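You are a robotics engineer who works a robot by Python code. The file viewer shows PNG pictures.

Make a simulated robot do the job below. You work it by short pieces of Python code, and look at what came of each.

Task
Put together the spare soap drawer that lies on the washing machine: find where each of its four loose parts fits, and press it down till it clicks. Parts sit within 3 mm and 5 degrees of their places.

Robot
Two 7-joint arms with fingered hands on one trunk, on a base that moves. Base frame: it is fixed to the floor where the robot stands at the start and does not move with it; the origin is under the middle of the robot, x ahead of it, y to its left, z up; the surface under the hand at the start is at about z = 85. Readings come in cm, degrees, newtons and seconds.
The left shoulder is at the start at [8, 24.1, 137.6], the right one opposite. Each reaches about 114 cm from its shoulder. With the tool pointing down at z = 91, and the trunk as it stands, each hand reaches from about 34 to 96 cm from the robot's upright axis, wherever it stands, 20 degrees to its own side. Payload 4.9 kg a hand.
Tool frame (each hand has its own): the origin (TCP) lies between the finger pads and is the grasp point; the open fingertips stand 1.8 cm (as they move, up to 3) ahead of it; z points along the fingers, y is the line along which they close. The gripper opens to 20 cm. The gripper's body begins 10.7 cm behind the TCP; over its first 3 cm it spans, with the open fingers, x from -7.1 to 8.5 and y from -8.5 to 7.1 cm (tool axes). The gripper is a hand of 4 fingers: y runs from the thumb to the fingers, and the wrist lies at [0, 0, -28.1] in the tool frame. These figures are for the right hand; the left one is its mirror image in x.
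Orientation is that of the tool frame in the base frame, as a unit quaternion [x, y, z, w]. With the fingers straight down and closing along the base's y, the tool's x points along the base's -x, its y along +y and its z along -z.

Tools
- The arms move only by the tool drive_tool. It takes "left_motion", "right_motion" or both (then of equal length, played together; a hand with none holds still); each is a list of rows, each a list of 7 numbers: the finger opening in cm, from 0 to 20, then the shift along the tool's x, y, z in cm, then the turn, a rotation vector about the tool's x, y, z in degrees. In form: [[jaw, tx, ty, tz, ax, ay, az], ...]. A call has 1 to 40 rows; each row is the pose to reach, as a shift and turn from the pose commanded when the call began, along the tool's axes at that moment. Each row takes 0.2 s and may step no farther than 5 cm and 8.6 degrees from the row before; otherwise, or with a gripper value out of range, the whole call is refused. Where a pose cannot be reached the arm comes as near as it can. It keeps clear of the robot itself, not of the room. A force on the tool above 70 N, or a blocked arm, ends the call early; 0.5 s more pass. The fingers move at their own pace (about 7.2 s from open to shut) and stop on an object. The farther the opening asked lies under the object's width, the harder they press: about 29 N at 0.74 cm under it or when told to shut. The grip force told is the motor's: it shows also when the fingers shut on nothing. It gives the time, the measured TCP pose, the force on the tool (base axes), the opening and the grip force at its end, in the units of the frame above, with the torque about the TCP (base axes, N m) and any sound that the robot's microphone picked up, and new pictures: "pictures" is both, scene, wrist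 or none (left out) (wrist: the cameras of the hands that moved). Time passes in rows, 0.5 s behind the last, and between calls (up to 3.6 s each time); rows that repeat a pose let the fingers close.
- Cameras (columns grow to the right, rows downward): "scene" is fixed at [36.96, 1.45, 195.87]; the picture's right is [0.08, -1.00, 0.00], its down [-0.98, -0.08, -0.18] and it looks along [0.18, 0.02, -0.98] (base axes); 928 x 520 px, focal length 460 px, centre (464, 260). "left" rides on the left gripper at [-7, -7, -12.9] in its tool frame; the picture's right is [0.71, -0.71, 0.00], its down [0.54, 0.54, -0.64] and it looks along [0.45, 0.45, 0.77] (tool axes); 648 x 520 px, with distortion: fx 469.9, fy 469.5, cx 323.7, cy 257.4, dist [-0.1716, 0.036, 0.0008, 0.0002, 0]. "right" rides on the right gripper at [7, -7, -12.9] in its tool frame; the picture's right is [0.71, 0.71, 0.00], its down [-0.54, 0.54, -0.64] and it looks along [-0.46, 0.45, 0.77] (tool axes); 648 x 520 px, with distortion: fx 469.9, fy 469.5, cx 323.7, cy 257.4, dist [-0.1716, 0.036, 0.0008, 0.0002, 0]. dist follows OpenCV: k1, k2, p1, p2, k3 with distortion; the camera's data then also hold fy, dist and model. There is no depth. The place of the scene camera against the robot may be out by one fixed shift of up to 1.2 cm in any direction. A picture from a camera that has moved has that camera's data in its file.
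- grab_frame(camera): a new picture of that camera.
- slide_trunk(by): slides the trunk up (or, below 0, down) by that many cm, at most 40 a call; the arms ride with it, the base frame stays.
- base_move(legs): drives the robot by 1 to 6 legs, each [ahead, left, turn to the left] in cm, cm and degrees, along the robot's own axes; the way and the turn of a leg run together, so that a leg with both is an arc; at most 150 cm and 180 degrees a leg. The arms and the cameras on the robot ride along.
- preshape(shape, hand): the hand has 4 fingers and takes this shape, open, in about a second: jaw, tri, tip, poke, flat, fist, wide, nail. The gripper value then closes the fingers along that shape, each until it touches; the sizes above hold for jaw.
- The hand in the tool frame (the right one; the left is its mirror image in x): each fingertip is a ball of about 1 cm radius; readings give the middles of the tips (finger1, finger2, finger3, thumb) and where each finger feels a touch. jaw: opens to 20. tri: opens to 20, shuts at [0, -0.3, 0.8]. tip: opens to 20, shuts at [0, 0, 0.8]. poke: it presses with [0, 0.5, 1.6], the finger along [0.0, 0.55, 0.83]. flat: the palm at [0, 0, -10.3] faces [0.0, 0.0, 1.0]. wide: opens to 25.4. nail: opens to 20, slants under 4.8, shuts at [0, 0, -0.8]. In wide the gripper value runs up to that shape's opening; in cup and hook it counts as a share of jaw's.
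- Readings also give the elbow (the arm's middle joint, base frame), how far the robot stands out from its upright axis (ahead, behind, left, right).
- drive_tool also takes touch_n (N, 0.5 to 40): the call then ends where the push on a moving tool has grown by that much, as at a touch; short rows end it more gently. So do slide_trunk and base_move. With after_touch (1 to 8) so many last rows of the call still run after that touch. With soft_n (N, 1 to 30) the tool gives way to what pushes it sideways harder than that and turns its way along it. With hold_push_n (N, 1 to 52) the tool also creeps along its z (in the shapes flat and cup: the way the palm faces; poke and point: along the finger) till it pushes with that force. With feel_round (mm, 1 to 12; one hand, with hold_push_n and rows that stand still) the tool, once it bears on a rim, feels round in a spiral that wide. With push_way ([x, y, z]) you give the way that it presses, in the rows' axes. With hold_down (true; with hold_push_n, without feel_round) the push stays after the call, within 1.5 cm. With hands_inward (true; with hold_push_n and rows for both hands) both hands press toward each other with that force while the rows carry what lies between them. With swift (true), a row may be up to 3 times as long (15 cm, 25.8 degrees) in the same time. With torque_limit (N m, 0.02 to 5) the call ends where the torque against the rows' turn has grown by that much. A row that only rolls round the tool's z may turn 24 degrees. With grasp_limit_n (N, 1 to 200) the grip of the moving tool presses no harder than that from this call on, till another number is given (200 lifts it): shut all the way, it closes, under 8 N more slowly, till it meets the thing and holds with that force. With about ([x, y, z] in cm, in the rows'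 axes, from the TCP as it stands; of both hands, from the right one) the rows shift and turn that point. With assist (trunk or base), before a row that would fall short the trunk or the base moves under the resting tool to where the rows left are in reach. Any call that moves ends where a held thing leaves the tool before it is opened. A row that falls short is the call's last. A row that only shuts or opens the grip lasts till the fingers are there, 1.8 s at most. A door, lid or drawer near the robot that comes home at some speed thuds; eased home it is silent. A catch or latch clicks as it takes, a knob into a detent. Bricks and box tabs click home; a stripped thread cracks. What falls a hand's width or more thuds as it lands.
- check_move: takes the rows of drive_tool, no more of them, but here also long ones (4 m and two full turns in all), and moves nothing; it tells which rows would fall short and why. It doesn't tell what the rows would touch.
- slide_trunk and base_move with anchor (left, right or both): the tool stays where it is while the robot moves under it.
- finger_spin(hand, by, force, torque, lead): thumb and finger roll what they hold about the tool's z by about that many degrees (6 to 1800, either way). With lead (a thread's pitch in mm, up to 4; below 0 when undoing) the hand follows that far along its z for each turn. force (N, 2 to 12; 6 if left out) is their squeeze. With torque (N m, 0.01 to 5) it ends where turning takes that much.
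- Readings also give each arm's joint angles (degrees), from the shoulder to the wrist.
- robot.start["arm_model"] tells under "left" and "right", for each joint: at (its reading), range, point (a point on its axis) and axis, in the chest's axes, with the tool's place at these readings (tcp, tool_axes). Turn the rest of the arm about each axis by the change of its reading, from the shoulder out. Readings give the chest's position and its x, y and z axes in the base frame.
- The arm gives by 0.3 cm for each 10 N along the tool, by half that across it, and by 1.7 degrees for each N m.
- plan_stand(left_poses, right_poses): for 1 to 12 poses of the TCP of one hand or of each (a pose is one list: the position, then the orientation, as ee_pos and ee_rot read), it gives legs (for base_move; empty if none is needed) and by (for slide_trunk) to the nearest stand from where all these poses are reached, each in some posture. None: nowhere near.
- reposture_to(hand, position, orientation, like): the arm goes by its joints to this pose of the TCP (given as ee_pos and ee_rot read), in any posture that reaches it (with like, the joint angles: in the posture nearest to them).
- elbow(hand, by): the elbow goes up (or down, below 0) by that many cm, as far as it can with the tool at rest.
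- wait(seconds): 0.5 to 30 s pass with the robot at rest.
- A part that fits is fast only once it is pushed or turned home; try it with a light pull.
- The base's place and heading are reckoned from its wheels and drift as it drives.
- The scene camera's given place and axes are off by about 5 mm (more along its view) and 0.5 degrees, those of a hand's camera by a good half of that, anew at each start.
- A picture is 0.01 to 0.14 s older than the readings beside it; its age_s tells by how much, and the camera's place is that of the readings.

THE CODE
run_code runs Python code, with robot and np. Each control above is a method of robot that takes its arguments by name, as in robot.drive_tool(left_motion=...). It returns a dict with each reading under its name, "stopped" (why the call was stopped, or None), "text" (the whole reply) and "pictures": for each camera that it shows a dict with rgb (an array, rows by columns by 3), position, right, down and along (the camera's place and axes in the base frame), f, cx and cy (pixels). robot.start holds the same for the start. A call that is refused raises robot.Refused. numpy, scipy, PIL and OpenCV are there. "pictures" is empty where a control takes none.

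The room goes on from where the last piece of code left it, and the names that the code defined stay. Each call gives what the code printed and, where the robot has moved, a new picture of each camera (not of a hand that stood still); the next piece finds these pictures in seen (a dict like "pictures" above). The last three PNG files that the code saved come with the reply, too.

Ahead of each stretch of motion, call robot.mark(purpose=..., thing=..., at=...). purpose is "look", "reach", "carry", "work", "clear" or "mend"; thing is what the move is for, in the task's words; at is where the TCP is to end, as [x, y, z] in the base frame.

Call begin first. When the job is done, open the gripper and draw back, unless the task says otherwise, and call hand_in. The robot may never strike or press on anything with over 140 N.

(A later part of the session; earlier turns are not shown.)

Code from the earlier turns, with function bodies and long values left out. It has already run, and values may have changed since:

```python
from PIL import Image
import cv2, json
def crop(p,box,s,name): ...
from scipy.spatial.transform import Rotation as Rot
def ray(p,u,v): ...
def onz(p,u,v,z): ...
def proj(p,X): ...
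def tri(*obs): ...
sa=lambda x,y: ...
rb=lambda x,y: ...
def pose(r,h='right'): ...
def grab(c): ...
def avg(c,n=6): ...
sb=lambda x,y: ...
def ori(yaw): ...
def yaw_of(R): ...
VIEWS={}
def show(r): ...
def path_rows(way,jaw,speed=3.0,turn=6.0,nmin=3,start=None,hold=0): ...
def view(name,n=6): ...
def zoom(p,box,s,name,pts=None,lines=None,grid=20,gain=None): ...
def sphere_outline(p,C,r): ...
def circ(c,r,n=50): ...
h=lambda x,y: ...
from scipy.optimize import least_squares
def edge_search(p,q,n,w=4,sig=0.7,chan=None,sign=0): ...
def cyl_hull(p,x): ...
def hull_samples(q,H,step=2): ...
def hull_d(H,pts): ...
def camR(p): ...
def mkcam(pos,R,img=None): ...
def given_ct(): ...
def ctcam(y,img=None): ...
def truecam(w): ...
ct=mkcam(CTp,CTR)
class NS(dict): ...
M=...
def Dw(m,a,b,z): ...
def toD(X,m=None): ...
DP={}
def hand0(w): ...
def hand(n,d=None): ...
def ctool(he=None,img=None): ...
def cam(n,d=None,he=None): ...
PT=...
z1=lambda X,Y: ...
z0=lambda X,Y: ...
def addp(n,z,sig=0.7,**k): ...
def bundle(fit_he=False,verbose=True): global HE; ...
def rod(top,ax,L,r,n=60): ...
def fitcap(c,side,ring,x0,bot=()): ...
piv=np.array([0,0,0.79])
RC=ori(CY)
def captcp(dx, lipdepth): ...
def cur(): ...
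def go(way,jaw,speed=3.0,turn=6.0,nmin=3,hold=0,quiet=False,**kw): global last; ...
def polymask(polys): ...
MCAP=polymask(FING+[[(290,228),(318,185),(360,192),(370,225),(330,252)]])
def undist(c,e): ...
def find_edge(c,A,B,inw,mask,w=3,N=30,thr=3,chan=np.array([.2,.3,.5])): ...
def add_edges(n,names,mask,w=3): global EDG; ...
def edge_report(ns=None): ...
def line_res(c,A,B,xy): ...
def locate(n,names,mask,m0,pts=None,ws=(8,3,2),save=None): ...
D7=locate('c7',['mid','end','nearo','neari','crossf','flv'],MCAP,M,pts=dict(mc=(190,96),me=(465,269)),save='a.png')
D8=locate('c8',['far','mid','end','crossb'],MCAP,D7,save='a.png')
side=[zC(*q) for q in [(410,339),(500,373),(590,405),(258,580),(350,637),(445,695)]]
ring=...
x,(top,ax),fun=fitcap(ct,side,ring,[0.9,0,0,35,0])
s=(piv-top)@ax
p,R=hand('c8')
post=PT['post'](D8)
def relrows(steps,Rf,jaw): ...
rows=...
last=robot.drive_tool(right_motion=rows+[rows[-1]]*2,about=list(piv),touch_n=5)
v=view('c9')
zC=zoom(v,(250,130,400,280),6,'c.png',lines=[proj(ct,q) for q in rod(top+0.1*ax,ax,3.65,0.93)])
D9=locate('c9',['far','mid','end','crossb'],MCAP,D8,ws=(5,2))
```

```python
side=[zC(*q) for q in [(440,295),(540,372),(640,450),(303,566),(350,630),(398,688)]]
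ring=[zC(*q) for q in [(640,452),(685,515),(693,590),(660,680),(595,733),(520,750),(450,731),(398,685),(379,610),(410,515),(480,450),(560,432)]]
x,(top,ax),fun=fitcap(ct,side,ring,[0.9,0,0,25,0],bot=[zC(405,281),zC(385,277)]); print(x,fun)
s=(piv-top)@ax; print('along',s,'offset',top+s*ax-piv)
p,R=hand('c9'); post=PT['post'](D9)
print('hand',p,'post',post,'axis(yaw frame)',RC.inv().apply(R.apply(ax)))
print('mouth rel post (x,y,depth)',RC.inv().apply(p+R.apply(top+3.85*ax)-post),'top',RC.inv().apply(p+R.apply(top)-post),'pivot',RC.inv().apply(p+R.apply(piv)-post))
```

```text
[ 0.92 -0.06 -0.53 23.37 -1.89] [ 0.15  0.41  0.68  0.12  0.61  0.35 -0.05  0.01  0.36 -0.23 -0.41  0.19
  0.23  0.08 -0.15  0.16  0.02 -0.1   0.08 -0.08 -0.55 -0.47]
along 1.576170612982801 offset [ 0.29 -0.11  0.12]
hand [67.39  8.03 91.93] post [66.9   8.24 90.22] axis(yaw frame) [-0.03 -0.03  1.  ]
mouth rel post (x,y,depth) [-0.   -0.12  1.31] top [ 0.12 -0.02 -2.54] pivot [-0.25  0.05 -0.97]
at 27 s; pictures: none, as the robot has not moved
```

```python
robot.mark(purpose='work',thing='blue cap of the soap drawer',at=[67.1,8.15,90.3])
steps=[]
for i in range(1,9):
    s=i/8; s=.4*s+.6*s*s*(3-2*s); steps.append((-.03*s,0.02*s,1.3*s,0,-21.5*s,0))
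rows=relrows(steps,RC,0)
last=robot.drive_tool(right_motion=rows+[rows[-1]]*2,about=list(piv),touch_n=6); show(last)
v=view('c10')
zC=zoom(v,(250,130,400,280),6,'c.png')
D10=locate('c10',['mid','end','nearo','crossf','flv'],MCAP,D9,ws=(5,2))
```

```text
t 29.0 stop None 
pos [67.19  8.11 90.98] yaw -28.49 zax [0.001, 0.0039, -1.0] F [-0.6, -0.2, 5.1] T [0.02, -0.02, 0.01] w 1.6 gf 3.9
tips [[13.21, -0.01, -0.29], [0.0, 1.57, 0.81], [-13.24, -0.03, -0.24], [-0.06, -1.62, 0.75]] q [13.5, 69.4, -89.8, 84.5, 69.3, -87.9, 9.7] elb [49.46, -29.96, 121.95]
  | right_mean force: [-0.39, -0.15, 5.38]
  | right_touch: [-, [0.0, 0.9, 0.76], -, [-0.02, -0.84, 0.71]]
  | right joints allow a turn about the tool's z of: [190.0, -180.0]
drawer [ 65.93  15.41 -20.7   -0.17  -0.01  -0.03] mid:19 0.01/0.15 end:12 -0.05/0.20 crossf:11 0.01/0.06
at 29 s; pictures: scene, right, c.png
```

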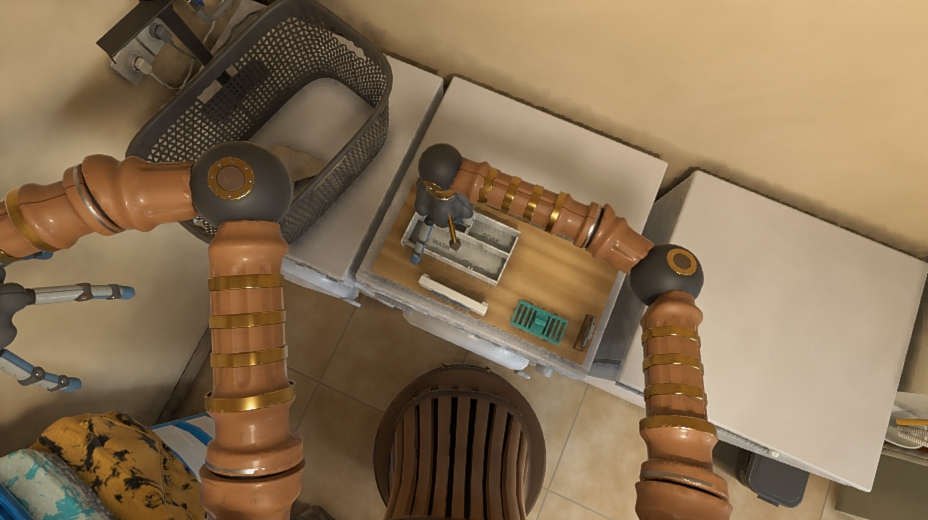

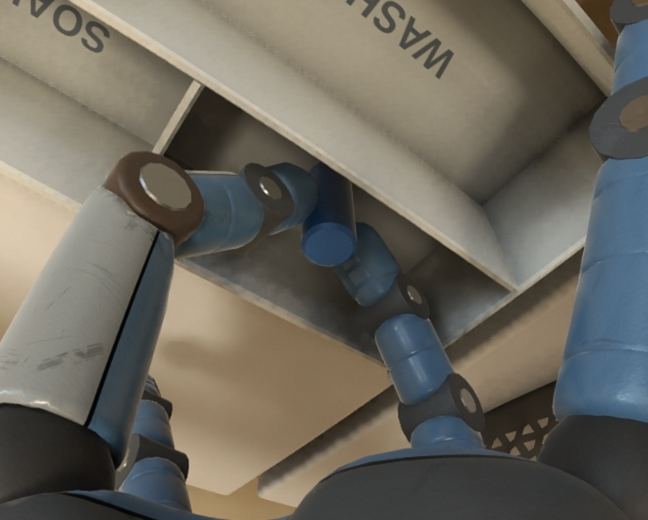

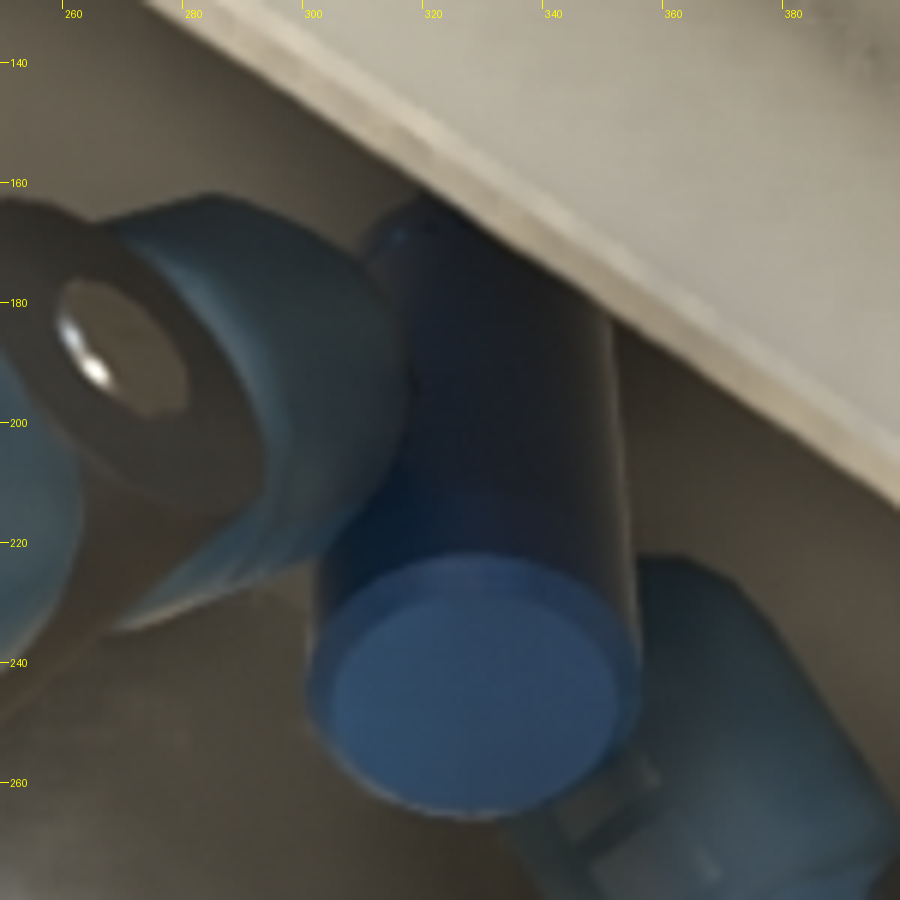

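```python
rows=[[0,0,0,z_,0,0,0] for z_ in (0,0,.1,.2,.3,.4,.5,.55,.55,.55)]
last=robot.drive_tool(right_motion=rows,grasp_limit_n=22); show(last)
v=view('c11')
zC=zoom(v,(250,130,400,280),6,'c.png')
D11=locate('c11',['mid','end','nearo','crossf','flv'],MCAP,D10,ws=(5,2))
def captop(n,px,D):
    c=cam(n);o,d=ray(c,*px);q=PT['post'](D);t=((q-o)[:2]@d[:2])/(d[:2]@d[:2]);X=o+t*d;return X-[q[0],q[1],0]
print(captop('c10',zC(474,705),D10))
```

```text
t 31.1 stop None 
pos [67.08  8.31 90.62] yaw -28.49 zax [-0.001, 0.0044, -1.0] F [-0.6, -2.4, 12.7] T [0.04, 0.08, 0.0] w 1.59 gf 21.8
tips [[12.18, -0.04, 0.34], [0.01, 1.46, 0.64], [-12.0, 0.02, 0.52], [0.03, -1.51, 0.67]] q [13.5, 69.2, -89.8, 84.2, 69.2, -87.7, 9.5] elb [49.49, -29.98, 122.1]
  | right_mean force: [-1.27, -1.62, 11.32]
  | right_touch: [[10.29, 0.02, -1.93], [-0.02, 0.8, 0.64], -, [-0.05, -0.88, 0.69]]
  | right joints allow a turn about the tool's z of: [190.0, -180.0]
  | heard: snap
drawer [ 65.9   15.51 -20.64  -0.14  -0.01  -0.03] mid:19 -0.01/0.18 end:12 -0.05/0.22 crossf:10 0.01/0.07
[-0.02  0.05 91.51]
at 31 s; pictures: scene, c.png
```

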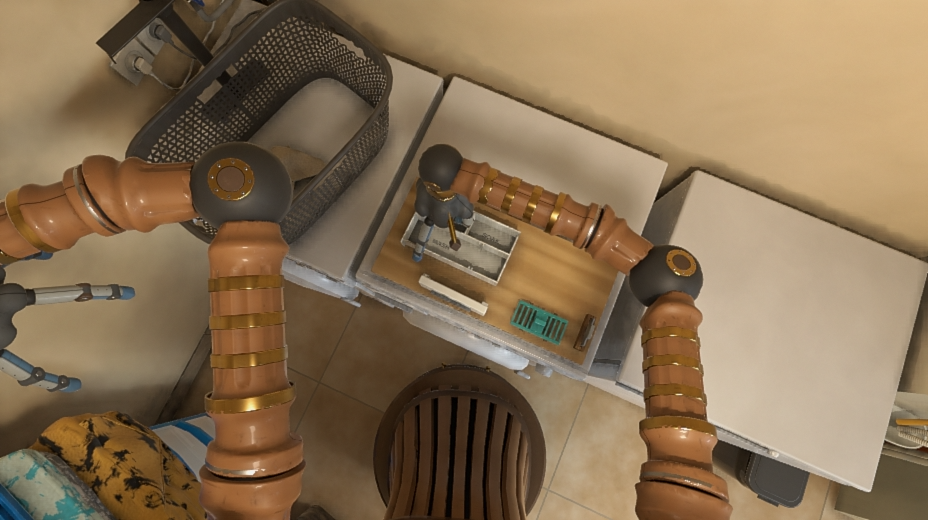

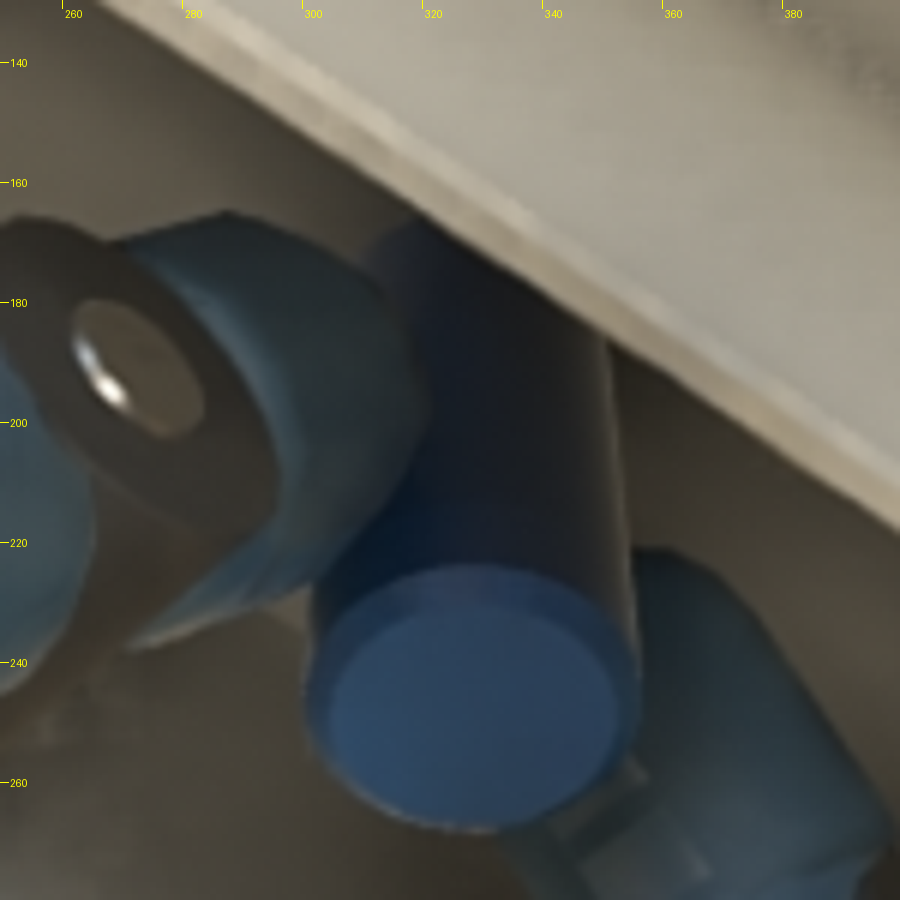

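```python
print(captop('c11',zC(474,716),D11))
rows=[[0,0,0,z_,0,0,0] for z_ in (-.2,-.4,-.6,-.8,-.8,-.8,-.8)]
last=robot.drive_tool(right_motion=rows,grasp_limit_n=6); show(last)
v=view('c12')
zC=zoom(v,(250,130,400,280),6,'c.png')
def blend(a,b,name,s=2):
    g=lambda v:cv2.cvtColor(v['rgb'],cv2.COLOR_RGB2GRAY)
    im=np.dstack([g(a),g(b),g(b)]); Image.fromarray(im).resize((648*s,520*s),Image.BICUBIC).save(name)
blend(VIEWS['c11'],v,'a.png')
```

```text
[-0.02  0.05 91.35]
t 33.0 stop None 
pos [67.15  8.29 90.93] yaw -28.49 zax [-0.001, 0.0044, -1.0] F [0.4, 0.1, -0.3] T [0.01, 0.01, -0.01] w 1.46 gf 2.9
tips [[12.73, -0.06, -0.09], [0.0, 1.63, 0.77], [-12.68, 0.0, 0.05], [-0.02, -1.69, 0.76]] q [13.5, 69.3, -89.6, 84.6, 69.2, -88.1, 9.6] elb [49.48, -29.77, 122.04]
  | right_mean force: [-0.24, 0.0, -0.79]
  | right_touch: [-, [0.02, 0.81, 0.76], -, [0.03, -0.85, 0.81]]
  | right joints allow a turn about the tool's z of: [190.0, -180.0]
at 33 s; pictures: scene, c.png, a.png
```

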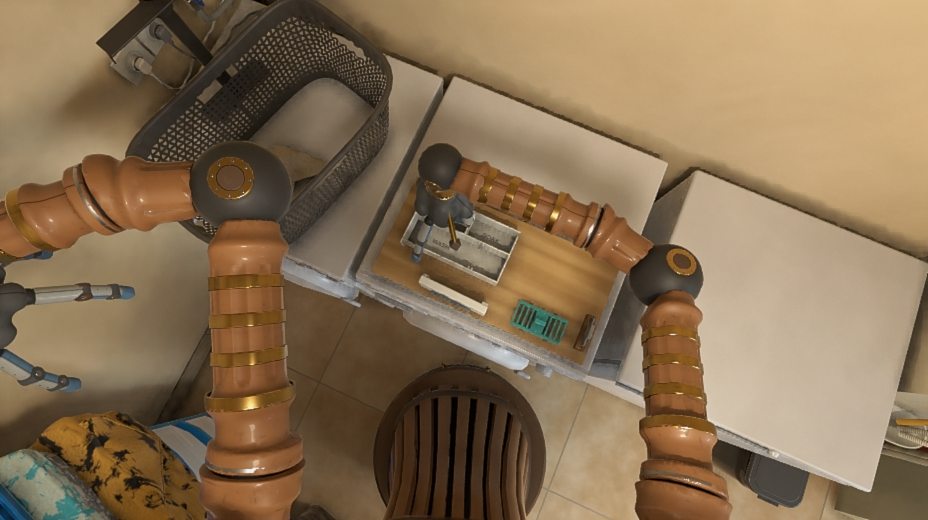

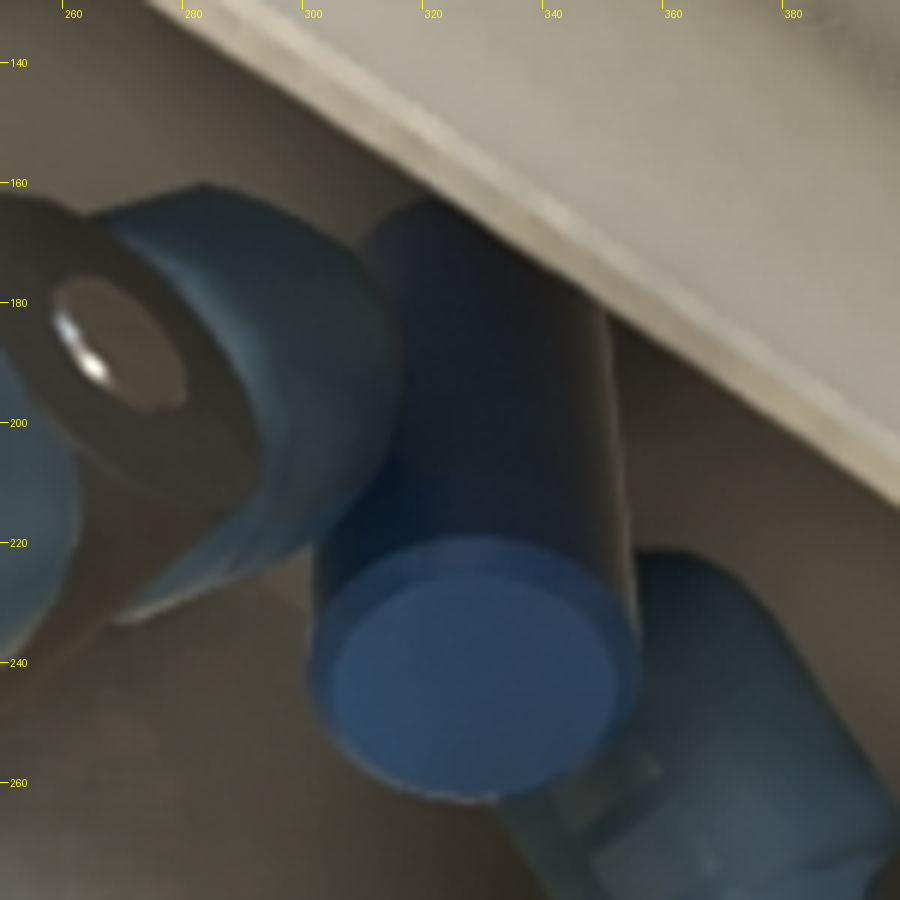

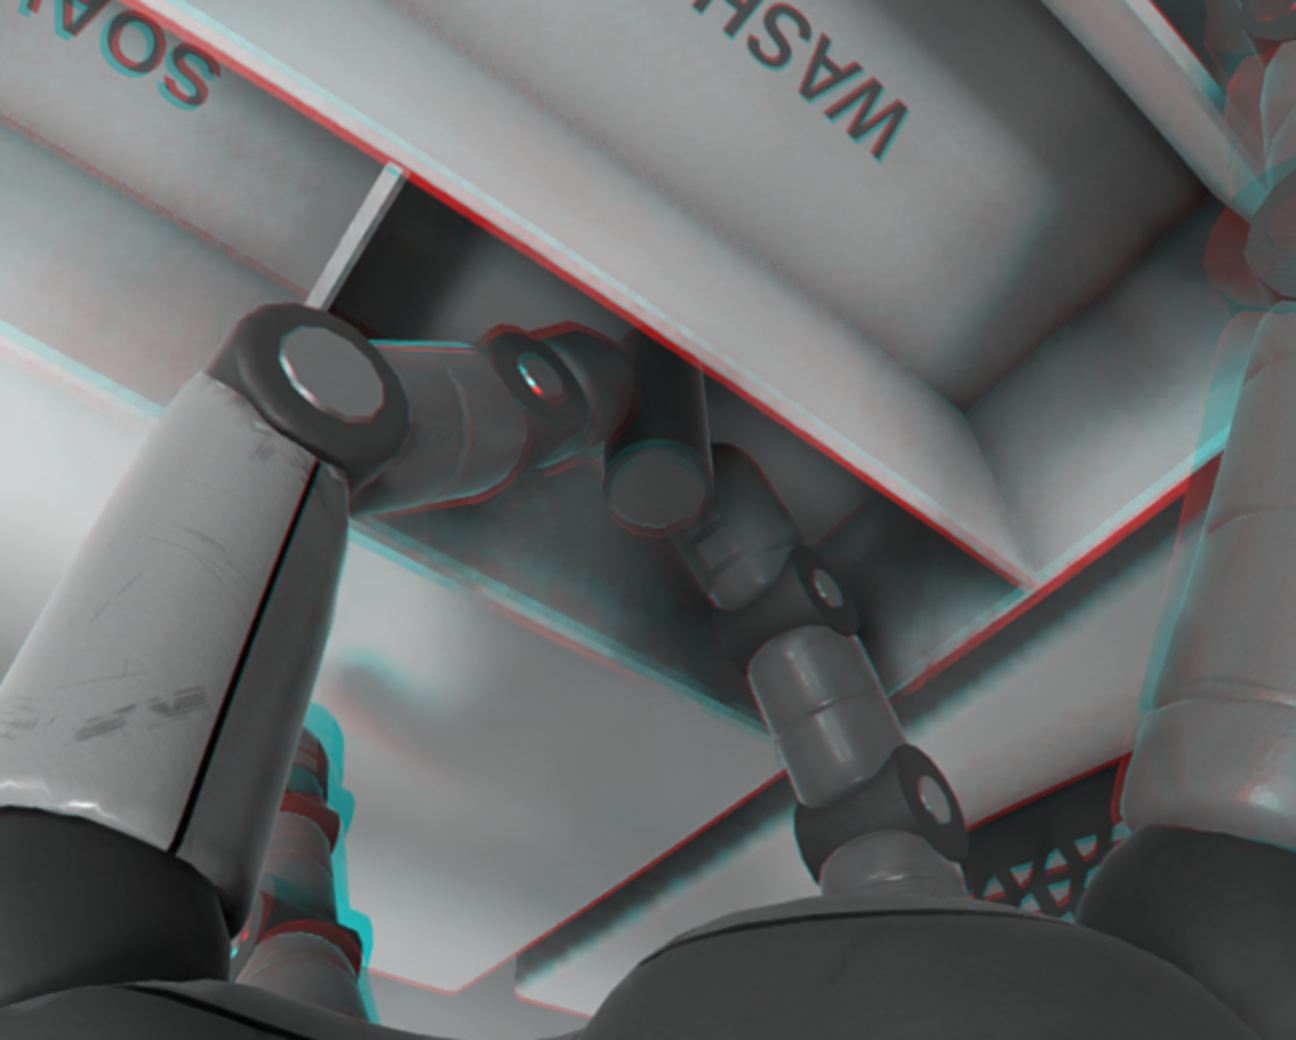

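```python
rows=[[0,0,0,z_,0,0,0] for z_ in (-.2,-.4,-.4,-.4,-.4)]
last=robot.drive_tool(right_motion=rows); show(last)
v=view('c13')
blend(VIEWS['c12'],v,'a.png')
```

```text
t 34.1 stop None 
pos [67.16  8.17 91.27] yaw -28.49 zax [-0.0014, 0.0024, -1.0] F [-0.3, -0.2, -1.4] T [0.0, 0.02, 0.0] w 1.36 gf 3.1
tips [[13.1, 0.03, -0.1], [0.08, 1.66, 0.76], [-13.02, 0.0, -0.19], [-0.02, -1.69, 0.76]] q [13.6, 69.5, -89.3, 84.8, 69.4, -88.5, 9.7] elb [49.67, -29.99, 122.02]
  | right_mean force: [-0.29, -0.18, -2.04]
  | right_touch: [-, [0.01, 0.87, 0.8], -, [0.0, -0.94, 0.81]]
  | right joints allow a turn about the tool's z of: [180.0, -180.0]
at 34 s; pictures: scene, right, a.png
```

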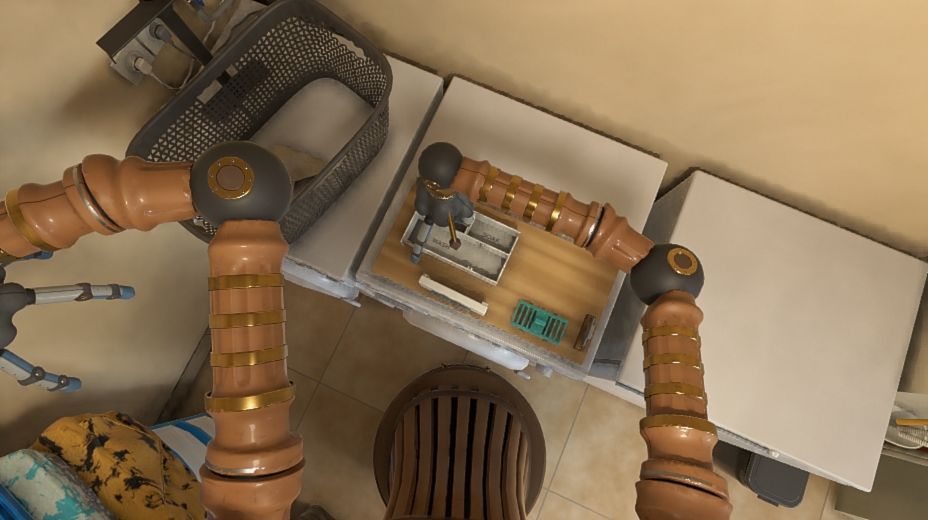

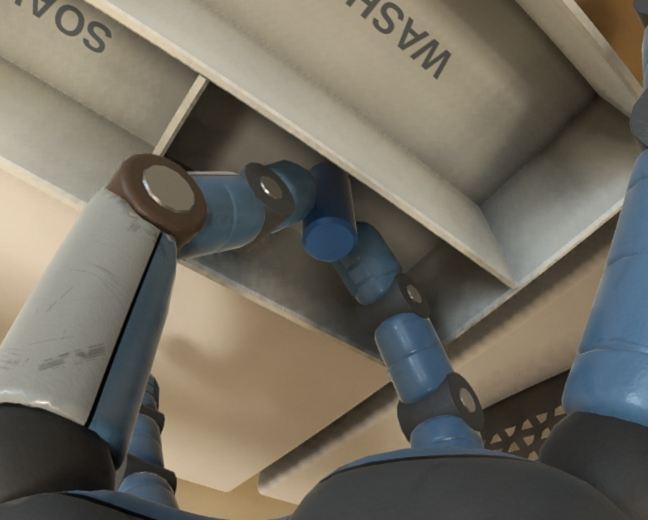

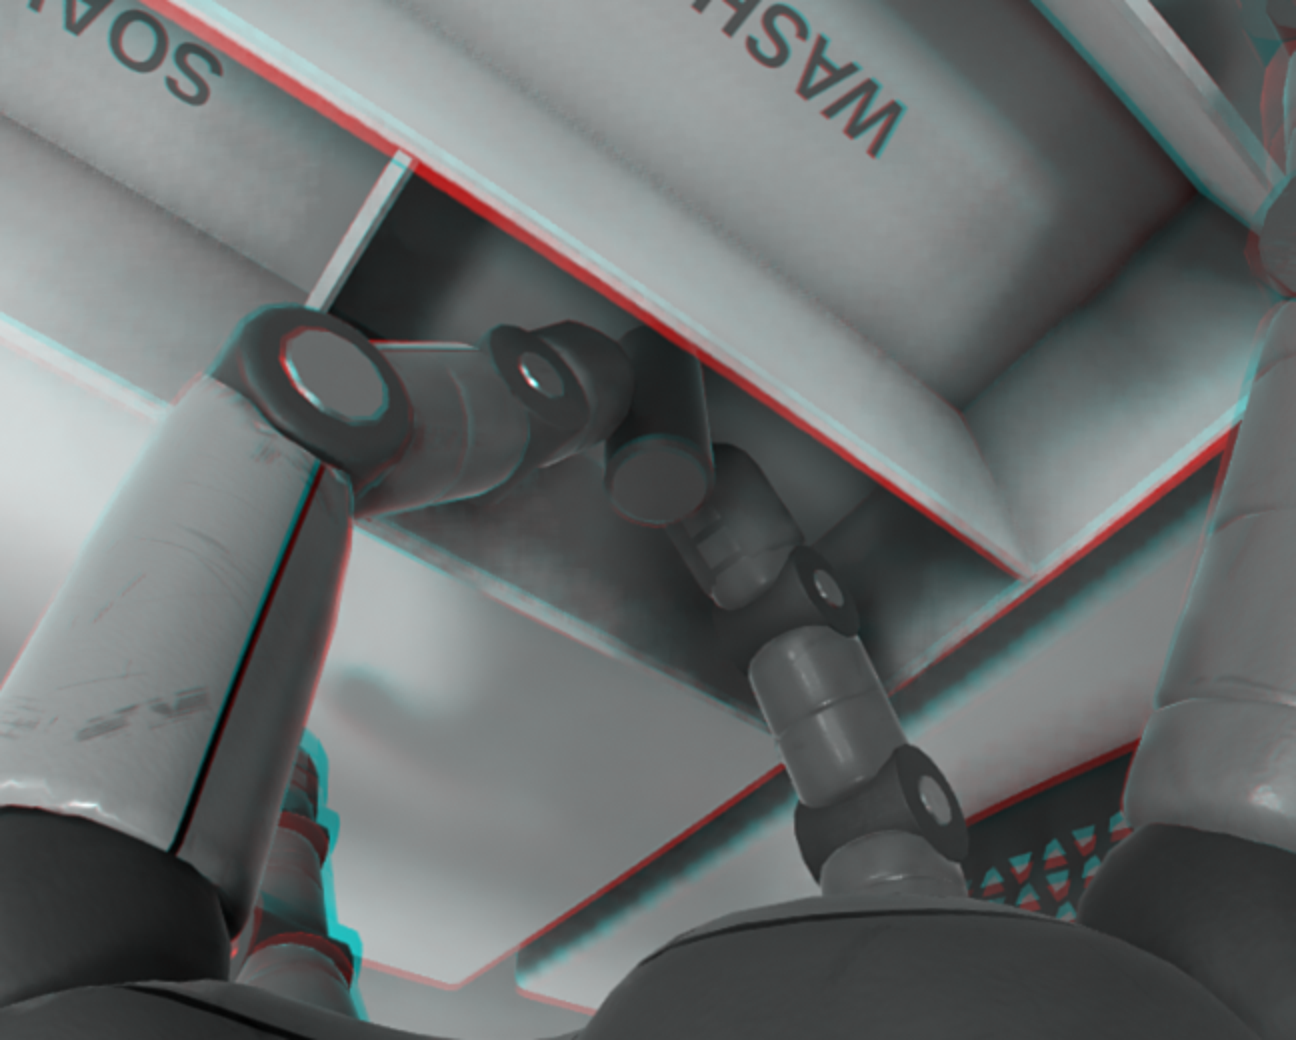

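```python
robot.mark(purpose='clear',thing='blue cap of the soap drawer',at=[65,5,101])
rows=[[0,0,0,.2,0,0,0],[0,0,0,.42,0,0,0],[3.2,0,0,.42,0,0,0],[3.2,0,0,-.3,0,0,0],[3.2,0.1,0,-1.8,0,0,0],[3.2,0.2,0,-4,0,0,-1],[4,0.4,-.5,-6.5,0,0,-3],[5,1,-2,-8.8,0,0,-5],[5,1.6,-4,-10.2,0,0,-7],[5,2,-5,-10.7,0,0,-8]]
last=robot.drive_tool(right_motion=rows); show(last)
v=view('g0')
zA=zoom(VIEWS['cap2'],(360,0,648,260),5,'a.png')
```

```text
t 37.6 stop None 
pos [ 62.91   4.68 101.98] yaw -20.04 zax [-0.0013, 0.0043, -1.0] F [0.3, -0.5, 0.4] T [0.03, 0.0, 0.0] w 4.99 gf 0.2
tips [[14.53, 0.13, -1.34], [0.0, 3.5, 0.78], [-14.57, -0.01, -1.31], [-0.02, -3.48, 0.82]] q [20.1, 75.7, -85.9, 99.8, 76.5, -95.9, 8.5] elb [50.26, -35.13, 126.94]
  | right joints allow a turn about the tool's z of: [170.0, -180.0]
at 38 s; pictures: scene, right, a.png
```

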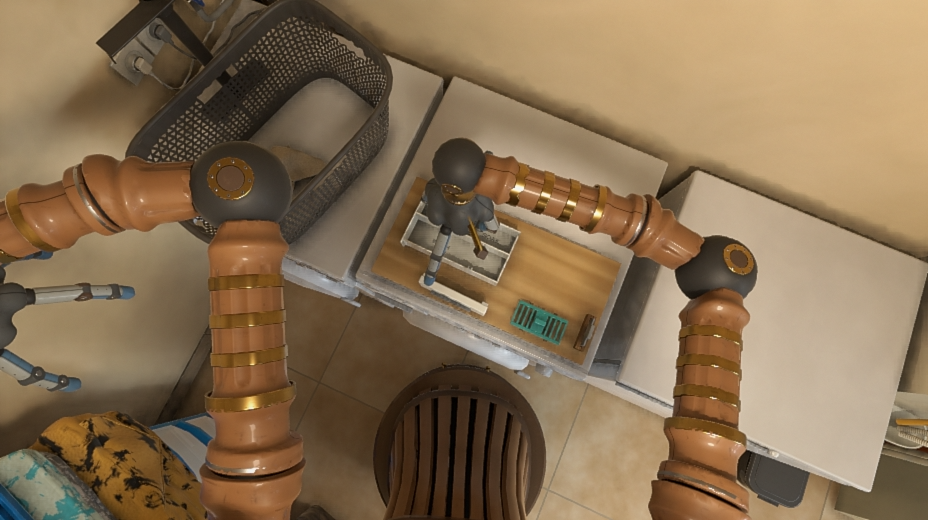

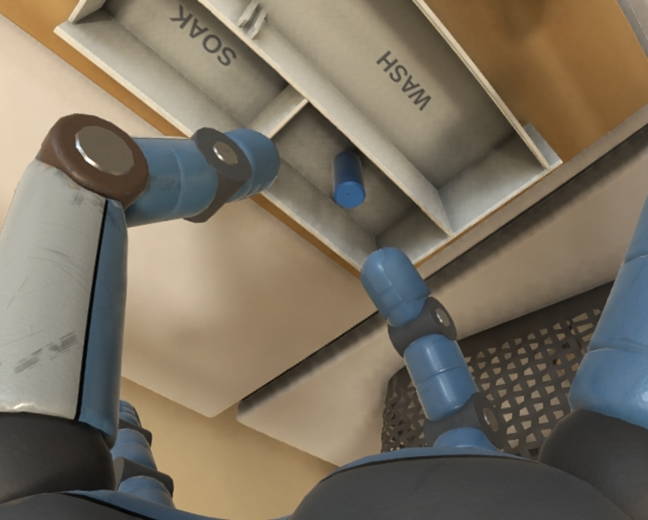

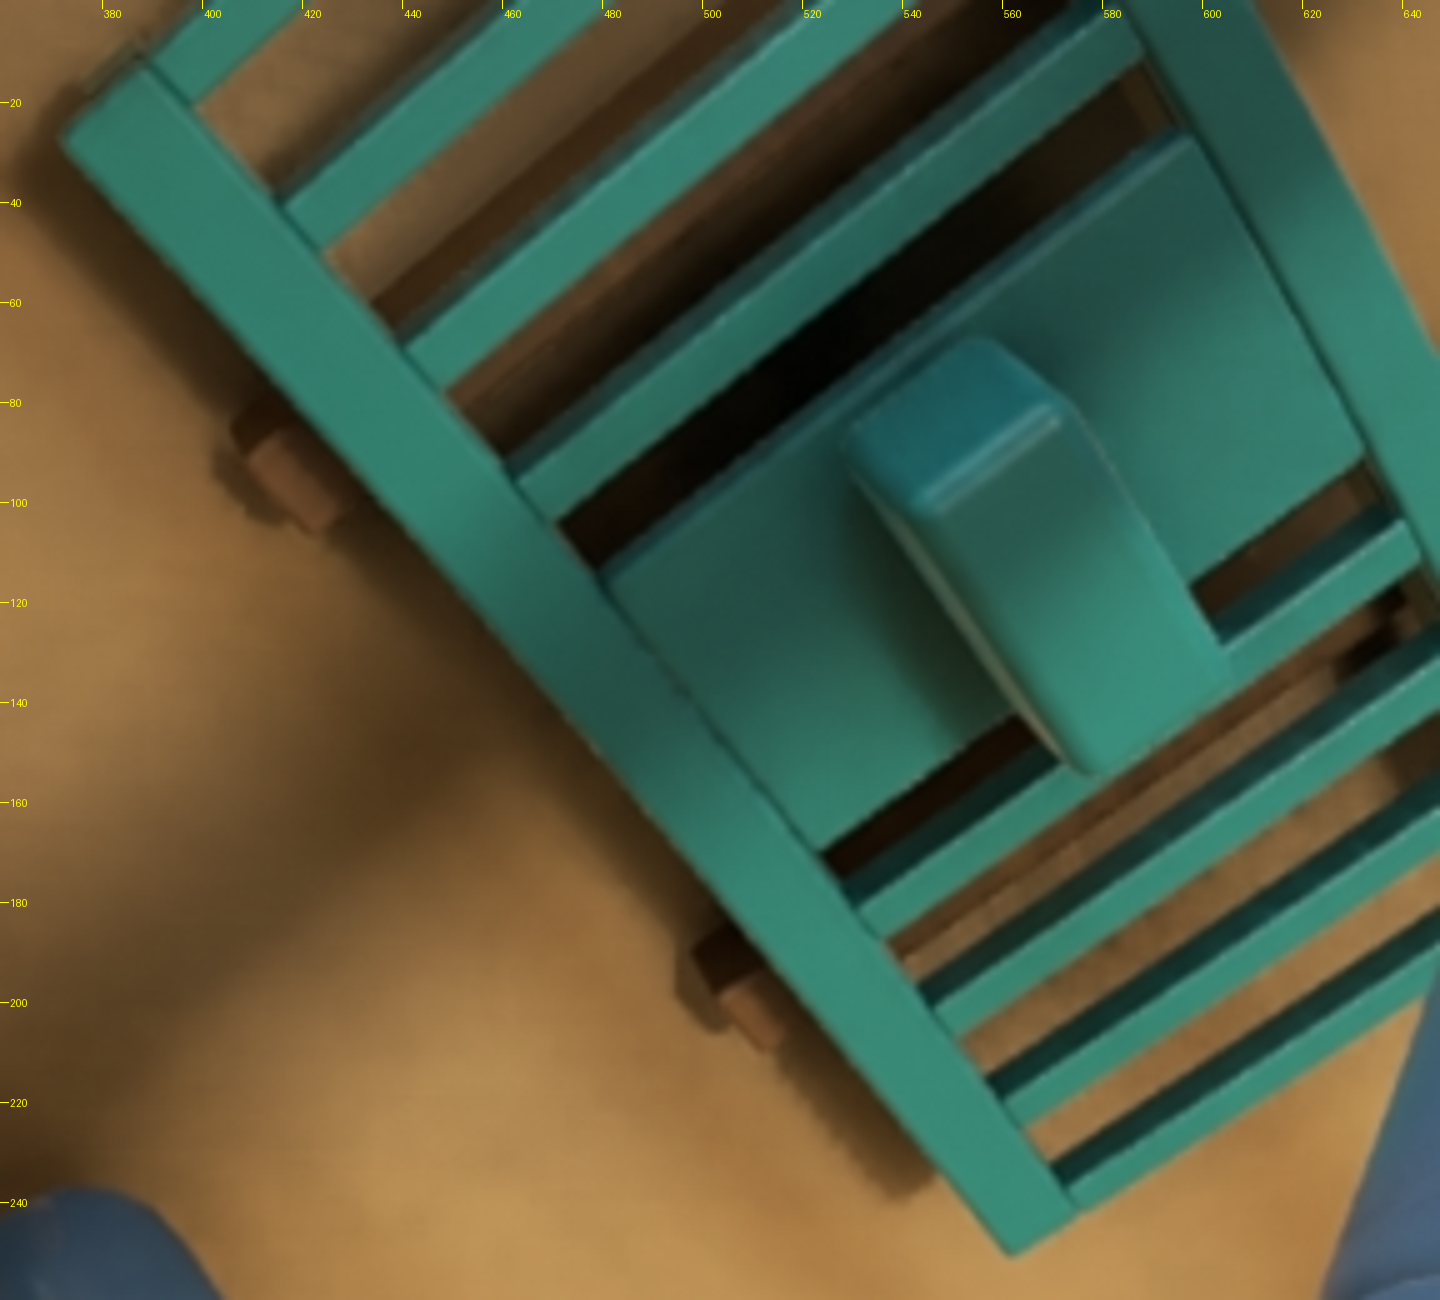

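```python
zg=lambda X,Y:(390+(X+.5)/5-.5,(Y+.5)/5-.5)
c1,c2,c0=cam('cap1'),cam('cap2'),cam('start')
for nm,a,b in [('FL',(611,655),(1011,1259)),('hFL',(605,261),(1090,781)),('hNL',(693,192),(1240,680)),('hFR',(484,80),(925,515)),('hNR',(565,12),(1075,405)),('plateFL',(450,337),(820,853)),('plateNL',(787,62),(1366,455)),('stand',(440,508),(768,1052))]:
    X,e=tri((c1,*zg(*a)),(c2,*zA(*b))); print(nm,X,toD(X),e)
for z in (88.4,):
    print([toD(onz(c,*q,z)) for c,q in [(c2,zA(60,143)),(c2,zA(1011,1259)),(c1,zg(611,655)),(c1,zg(1033,338)),(c2,zA(1082,1214))]])
MG0=polymask([[(0,250),(40,150),(70,110),(130,130),(260,125),(282,160),(270,190),(200,225),(130,230),(130,400),(160,500),(0,520)],[(360,265),(390,245),(455,310),(505,420),(520,455),(330,470),(425,445),(390,350)],[(648,190),(570,400),(540,455),(648,520)]])
DD=locate('g0',['far','mid','end','nearo','crossf','flv'],MG0,D11,ws=(6,2))
print('compartment',M.W-M.t-(M.am+M.t/2),-M.te-(M.bc+M.t/2),'soak',M.bc-M.t/2+M.L-M.t)
zoom(v,(200,0,580,300),4,'a.png')
```

```text
FL [ 48.52 -10.34  88.54] [ -7.15 -30.02  88.54] [0.01, 0.01]
hFL [ 44.65 -14.    89.88] [ -9.58 -34.76  89.88] [0.0, 0.0]
hNL [ 43.6  -13.64  89.95] [-10.69 -34.77  89.95] [0.01, 0.01]
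hFR [ 43.78 -16.21  89.89] [ -9.66 -37.13  89.89] [0.01, 0.01]
hNR [ 42.8  -15.9   89.97] [-10.69 -37.17  89.97] [0.02, 0.02]
plateFL [ 46.28 -14.45  88.63] [ -7.89 -34.63  88.63] [0.01, 0.01]
plateNL [ 42.02 -12.92  88.58] [-12.42 -34.61  88.58] [0.02, 0.02]
stand [ 48.21 -12.89  87.58] [ -6.6  -32.52  87.58] [0.04, 0.04]
[array([ -7.12, -41.94,  88.4 ]), array([ -7.13, -29.87,  88.4 ]), array([ -7.15, -29.92,  88.4 ]), array([-13.16, -29.9 ,  88.4 ]), array([ -7.81, -29.87,  88.4 ])]
drawer [ 65.87  15.45 -20.43  -0.03  -0.03  -0.  ] far:19 0.14/0.19 mid:24 -0.30/0.26 end:22 -0.17/0.14 nearo:14 0.21/0.08 crossf:13 0.18/0.09 flv:29 0.02/0.12
compartment 5.534490006930311 12.04889571852741 soak 10.97764115951806
at 38 s; pictures: a.png
```

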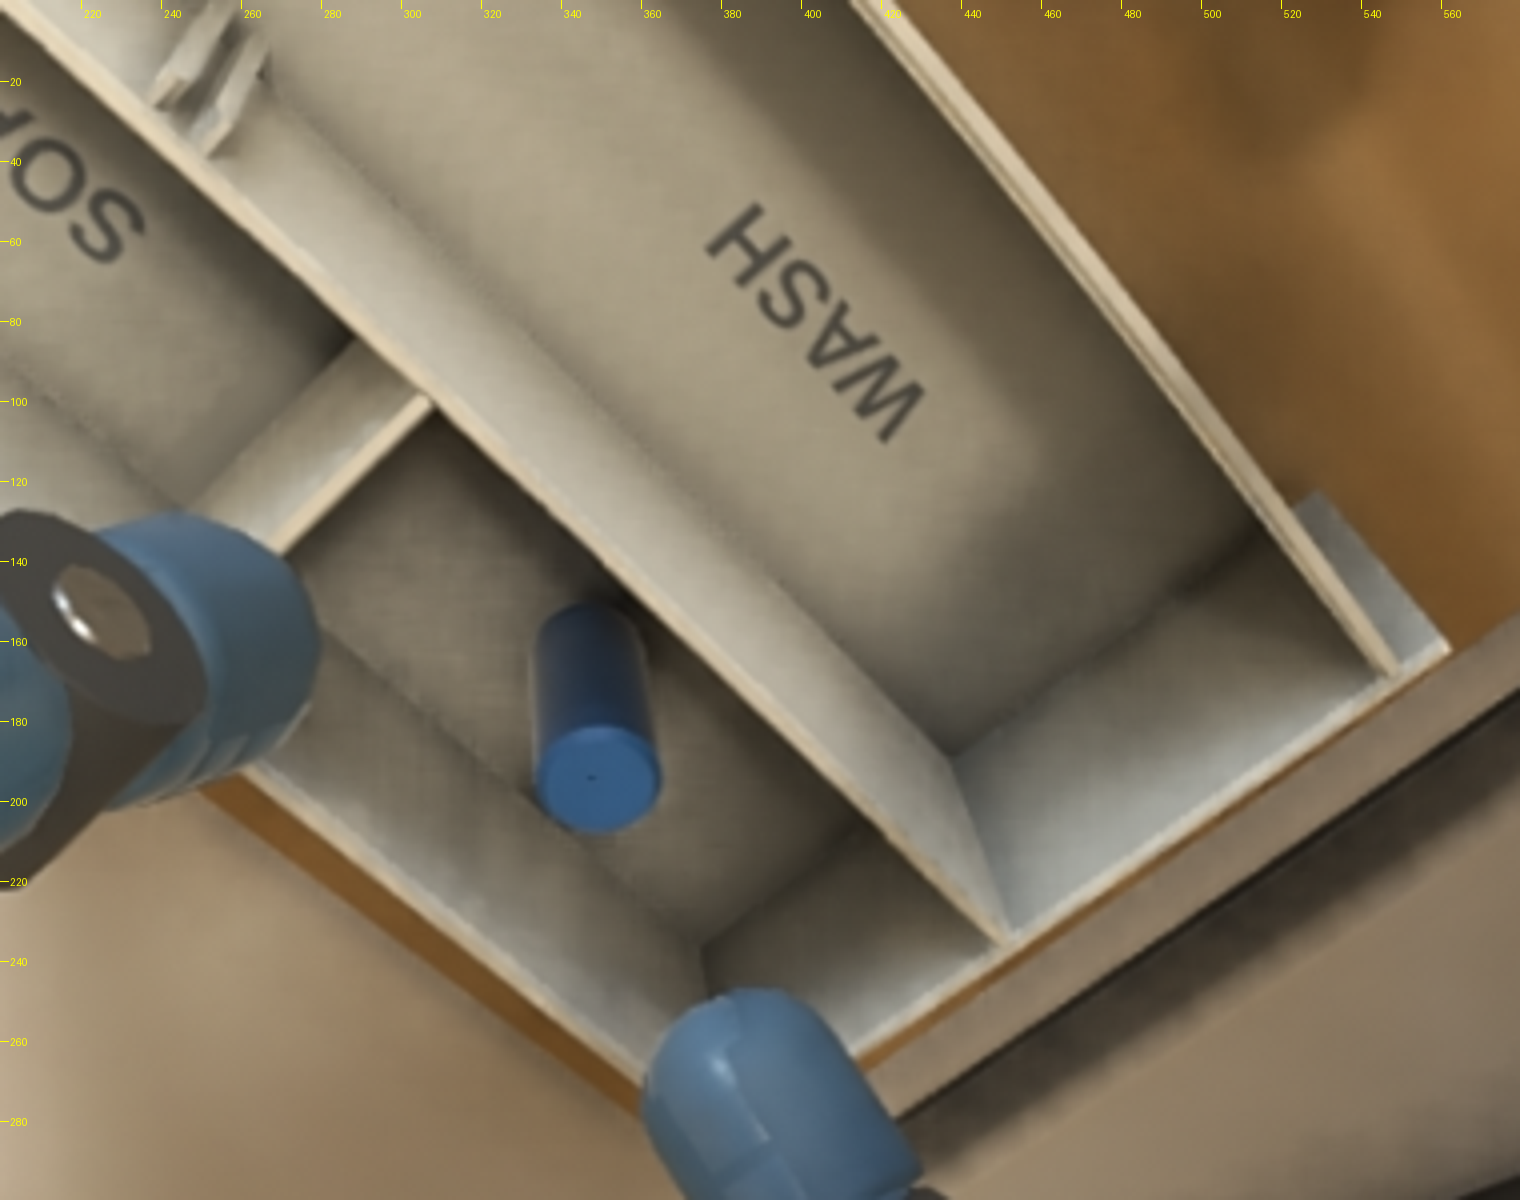

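```python
robot.mark(purpose='reach',thing='green grid of the soap drawer',at=[43.7,-14.95,90.4])
last=robot.preshape(shape='jaw',hand='right')
go([([48,-10.8,99.5],ori(-19.5)),([43.7,-14.95,94.0],ori(-19.4))],5.0,speed=2.3,grasp_limit_n=10)
v=view('g1'); zA=zoom(v,(0,0,648,520),2,'a.png',grid=50)
S3=avg('scene')
```

```text
t 42.5 stop None 
pos [ 43.74 -14.97  93.93] yaw -19.58 zax [-0.0059, 0.001, -1.0] F [-0.1, -0.5, 0.3] T [0.02, 0.02, -0.04] w 4.9 gf 0.1
tips [[3.42, 0.02, 0.75], [0.03, 3.51, 0.83], [-3.4, 0.0, 0.75], [-0.04, -3.38, 0.78]] q [54.9, 69.2, -106.0, 136.7, 64.5, -94.6, 13.2] elb [35.1, -55.69, 120.88]
  | right joints allow a turn about the tool's z of: [170.0, -200.0]
at 42 s; pictures: scene, right, a.png
```

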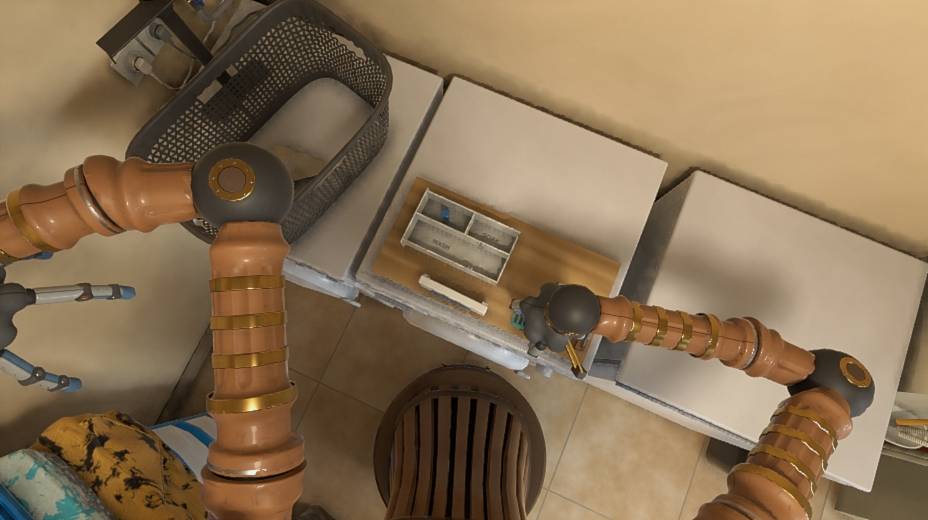

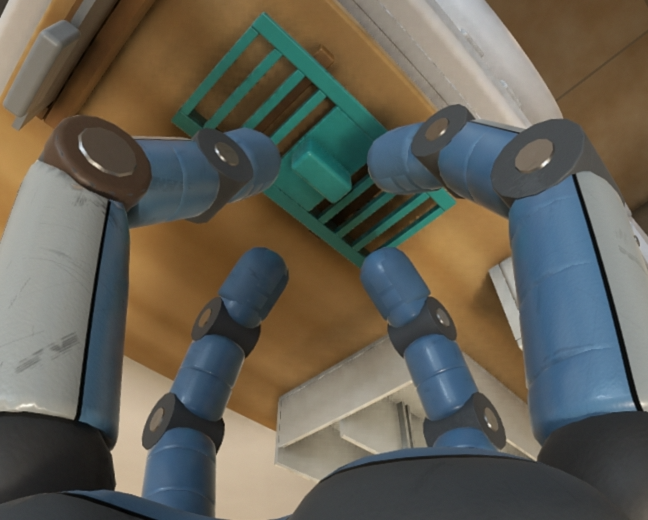

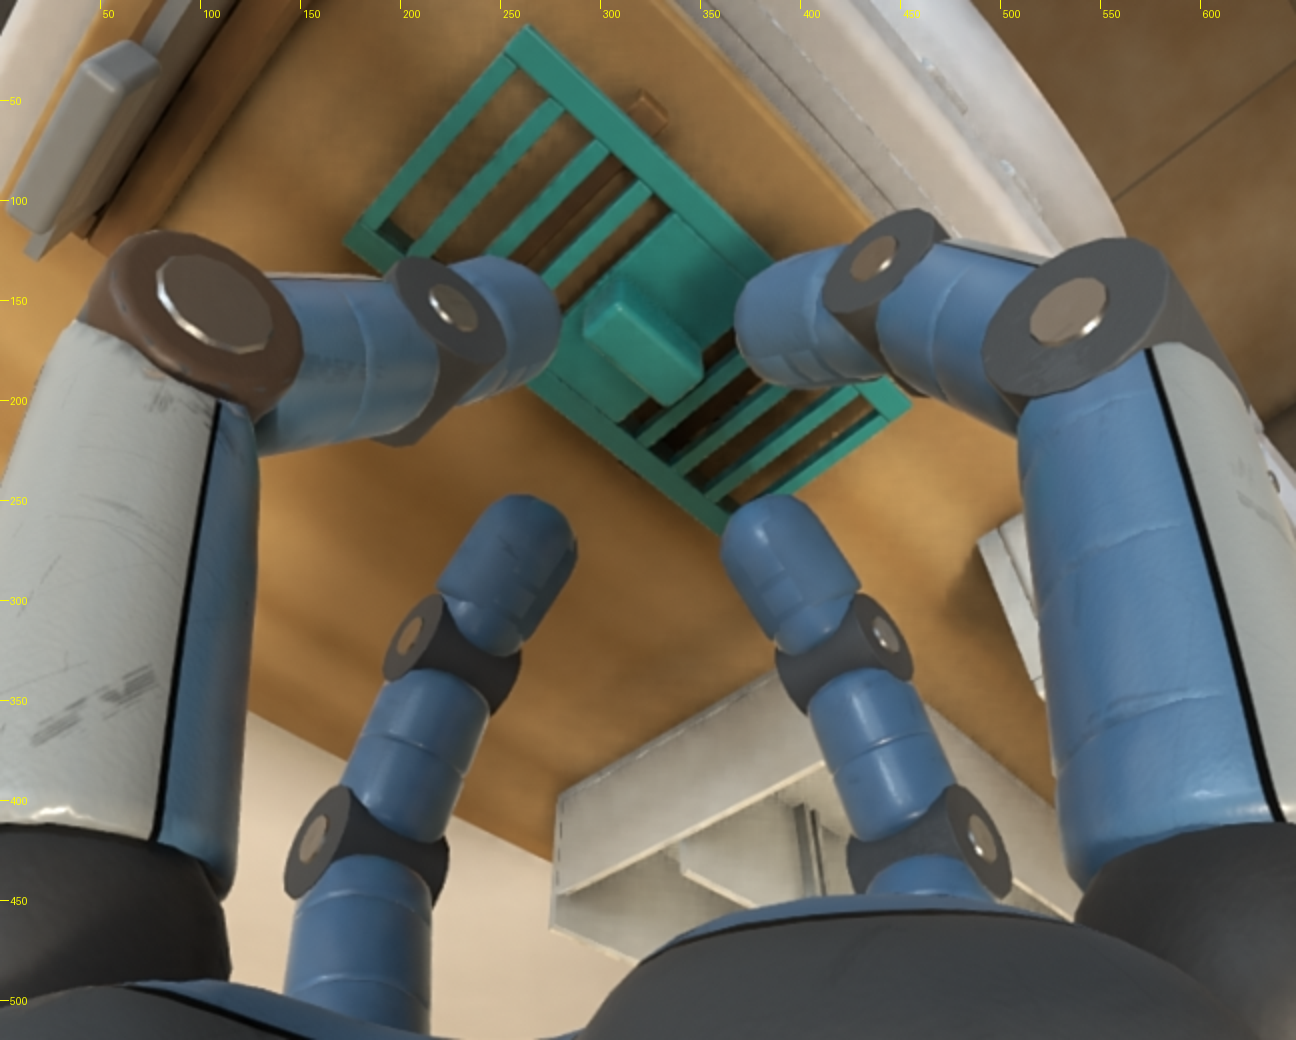

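```python
def greenmask(v):
    a=v['rgb'].astype(float); blue=(a[...,2]>a[...,1]+6)|((np.abs(a[...,0]-a[...,2])<14)&(a.sum(2)<260)&(a[...,1]<a[...,0]+8))
    return cv2.dilate(cv2.morphologyEx(blue.astype(np.uint8),cv2.MORPH_OPEN,np.ones((7,7),np.uint8)),np.ones((13,13),np.uint8))
def rect(c,Rg,hw,hl):
    K=[np.array(c)+Rg.apply([sx*hw,sy*hl,0]) for sx,sy in [(-1,-1),(1,-1),(1,1),(-1,1)]]
    return [(K[i],K[(i+1)%4],Rg.apply([(0,1,0),(-1,0,0),(0,-1,0),(1,0,0)][i])) for i in range(4)]
Rz=lambda a:Rot.from_euler('z',a,degrees=True)
GCH=np.array([-1,.8,.2])
gx=np.array([43.7,-14.95,88.55,-19.4,2.98,5.97]); use={'cap1':[1,2,3],'cap2':[1,2,3],'g1':[0,1,2,3]}
x=np.r_[gx,np.zeros(18)]
for w in (5,2):
    E=[]
    for j,n in enumerate(use):
        c=cam(n,x[6+6*j:12+6*j])
        for i in use[n]:
            A,B,inw=rect(x[:3],Rz(x[3]),x[4],x[5])[i]; e=find_edge(c,A+.04*(B-A),B-.04*(B-A),inw,greenmask(VIEWS[n]),w,chan=GCH,thr=8)
            if len(e)>2: E.append((j,n,i,undist(c,e),.25*np.sqrt(len(e))))
    def res(x): return np.concatenate([line_res(cam(n,x[6+6*j:12+6*j]),*rect(x[:3],Rz(x[3]),x[4],x[5])[i][:2],xy)/s for j,n,i,xy,s in E]+[x[6:]/np.tile([.08,.08,.08,.15,.15,.15],3)])
    x=least_squares(res,x,loss='soft_l1',f_scale=.7).x
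print(x[:6],x[6:].reshape(3,6)); gx=x[:6]
DP['g1']=x[18:]
p,R=hand('g1'); print('grid in tool',R.inv().apply(gx[:3]-p),gx[3]-yaw_of(R))
zoom(v,(160,0,470,290),4,'a.png',lines=[proj(cam('g1'),np.linspace(A,B,10)) for A,B,_ in rect(gx[:3],Rz(gx[3]),gx[4],gx[5])+rect(gx[:3]+[0,0,1.38],Rz(gx[3]),.55,1.2)])
```

```text
[ 43.73 -14.93  88.46 -19.46   3.02   6.01] [[-0.01 -0.03 -0.01 -0.03  0.    0.03]
 [-0.01 -0.02  0.02 -0.01  0.   -0.01]
 [ 0.02  0.08 -0.01  0.03  0.01  0.01]]
grid in tool [-0.07  0.    5.49] 0.13553284826052447
at 42 s; pictures: a.png
```

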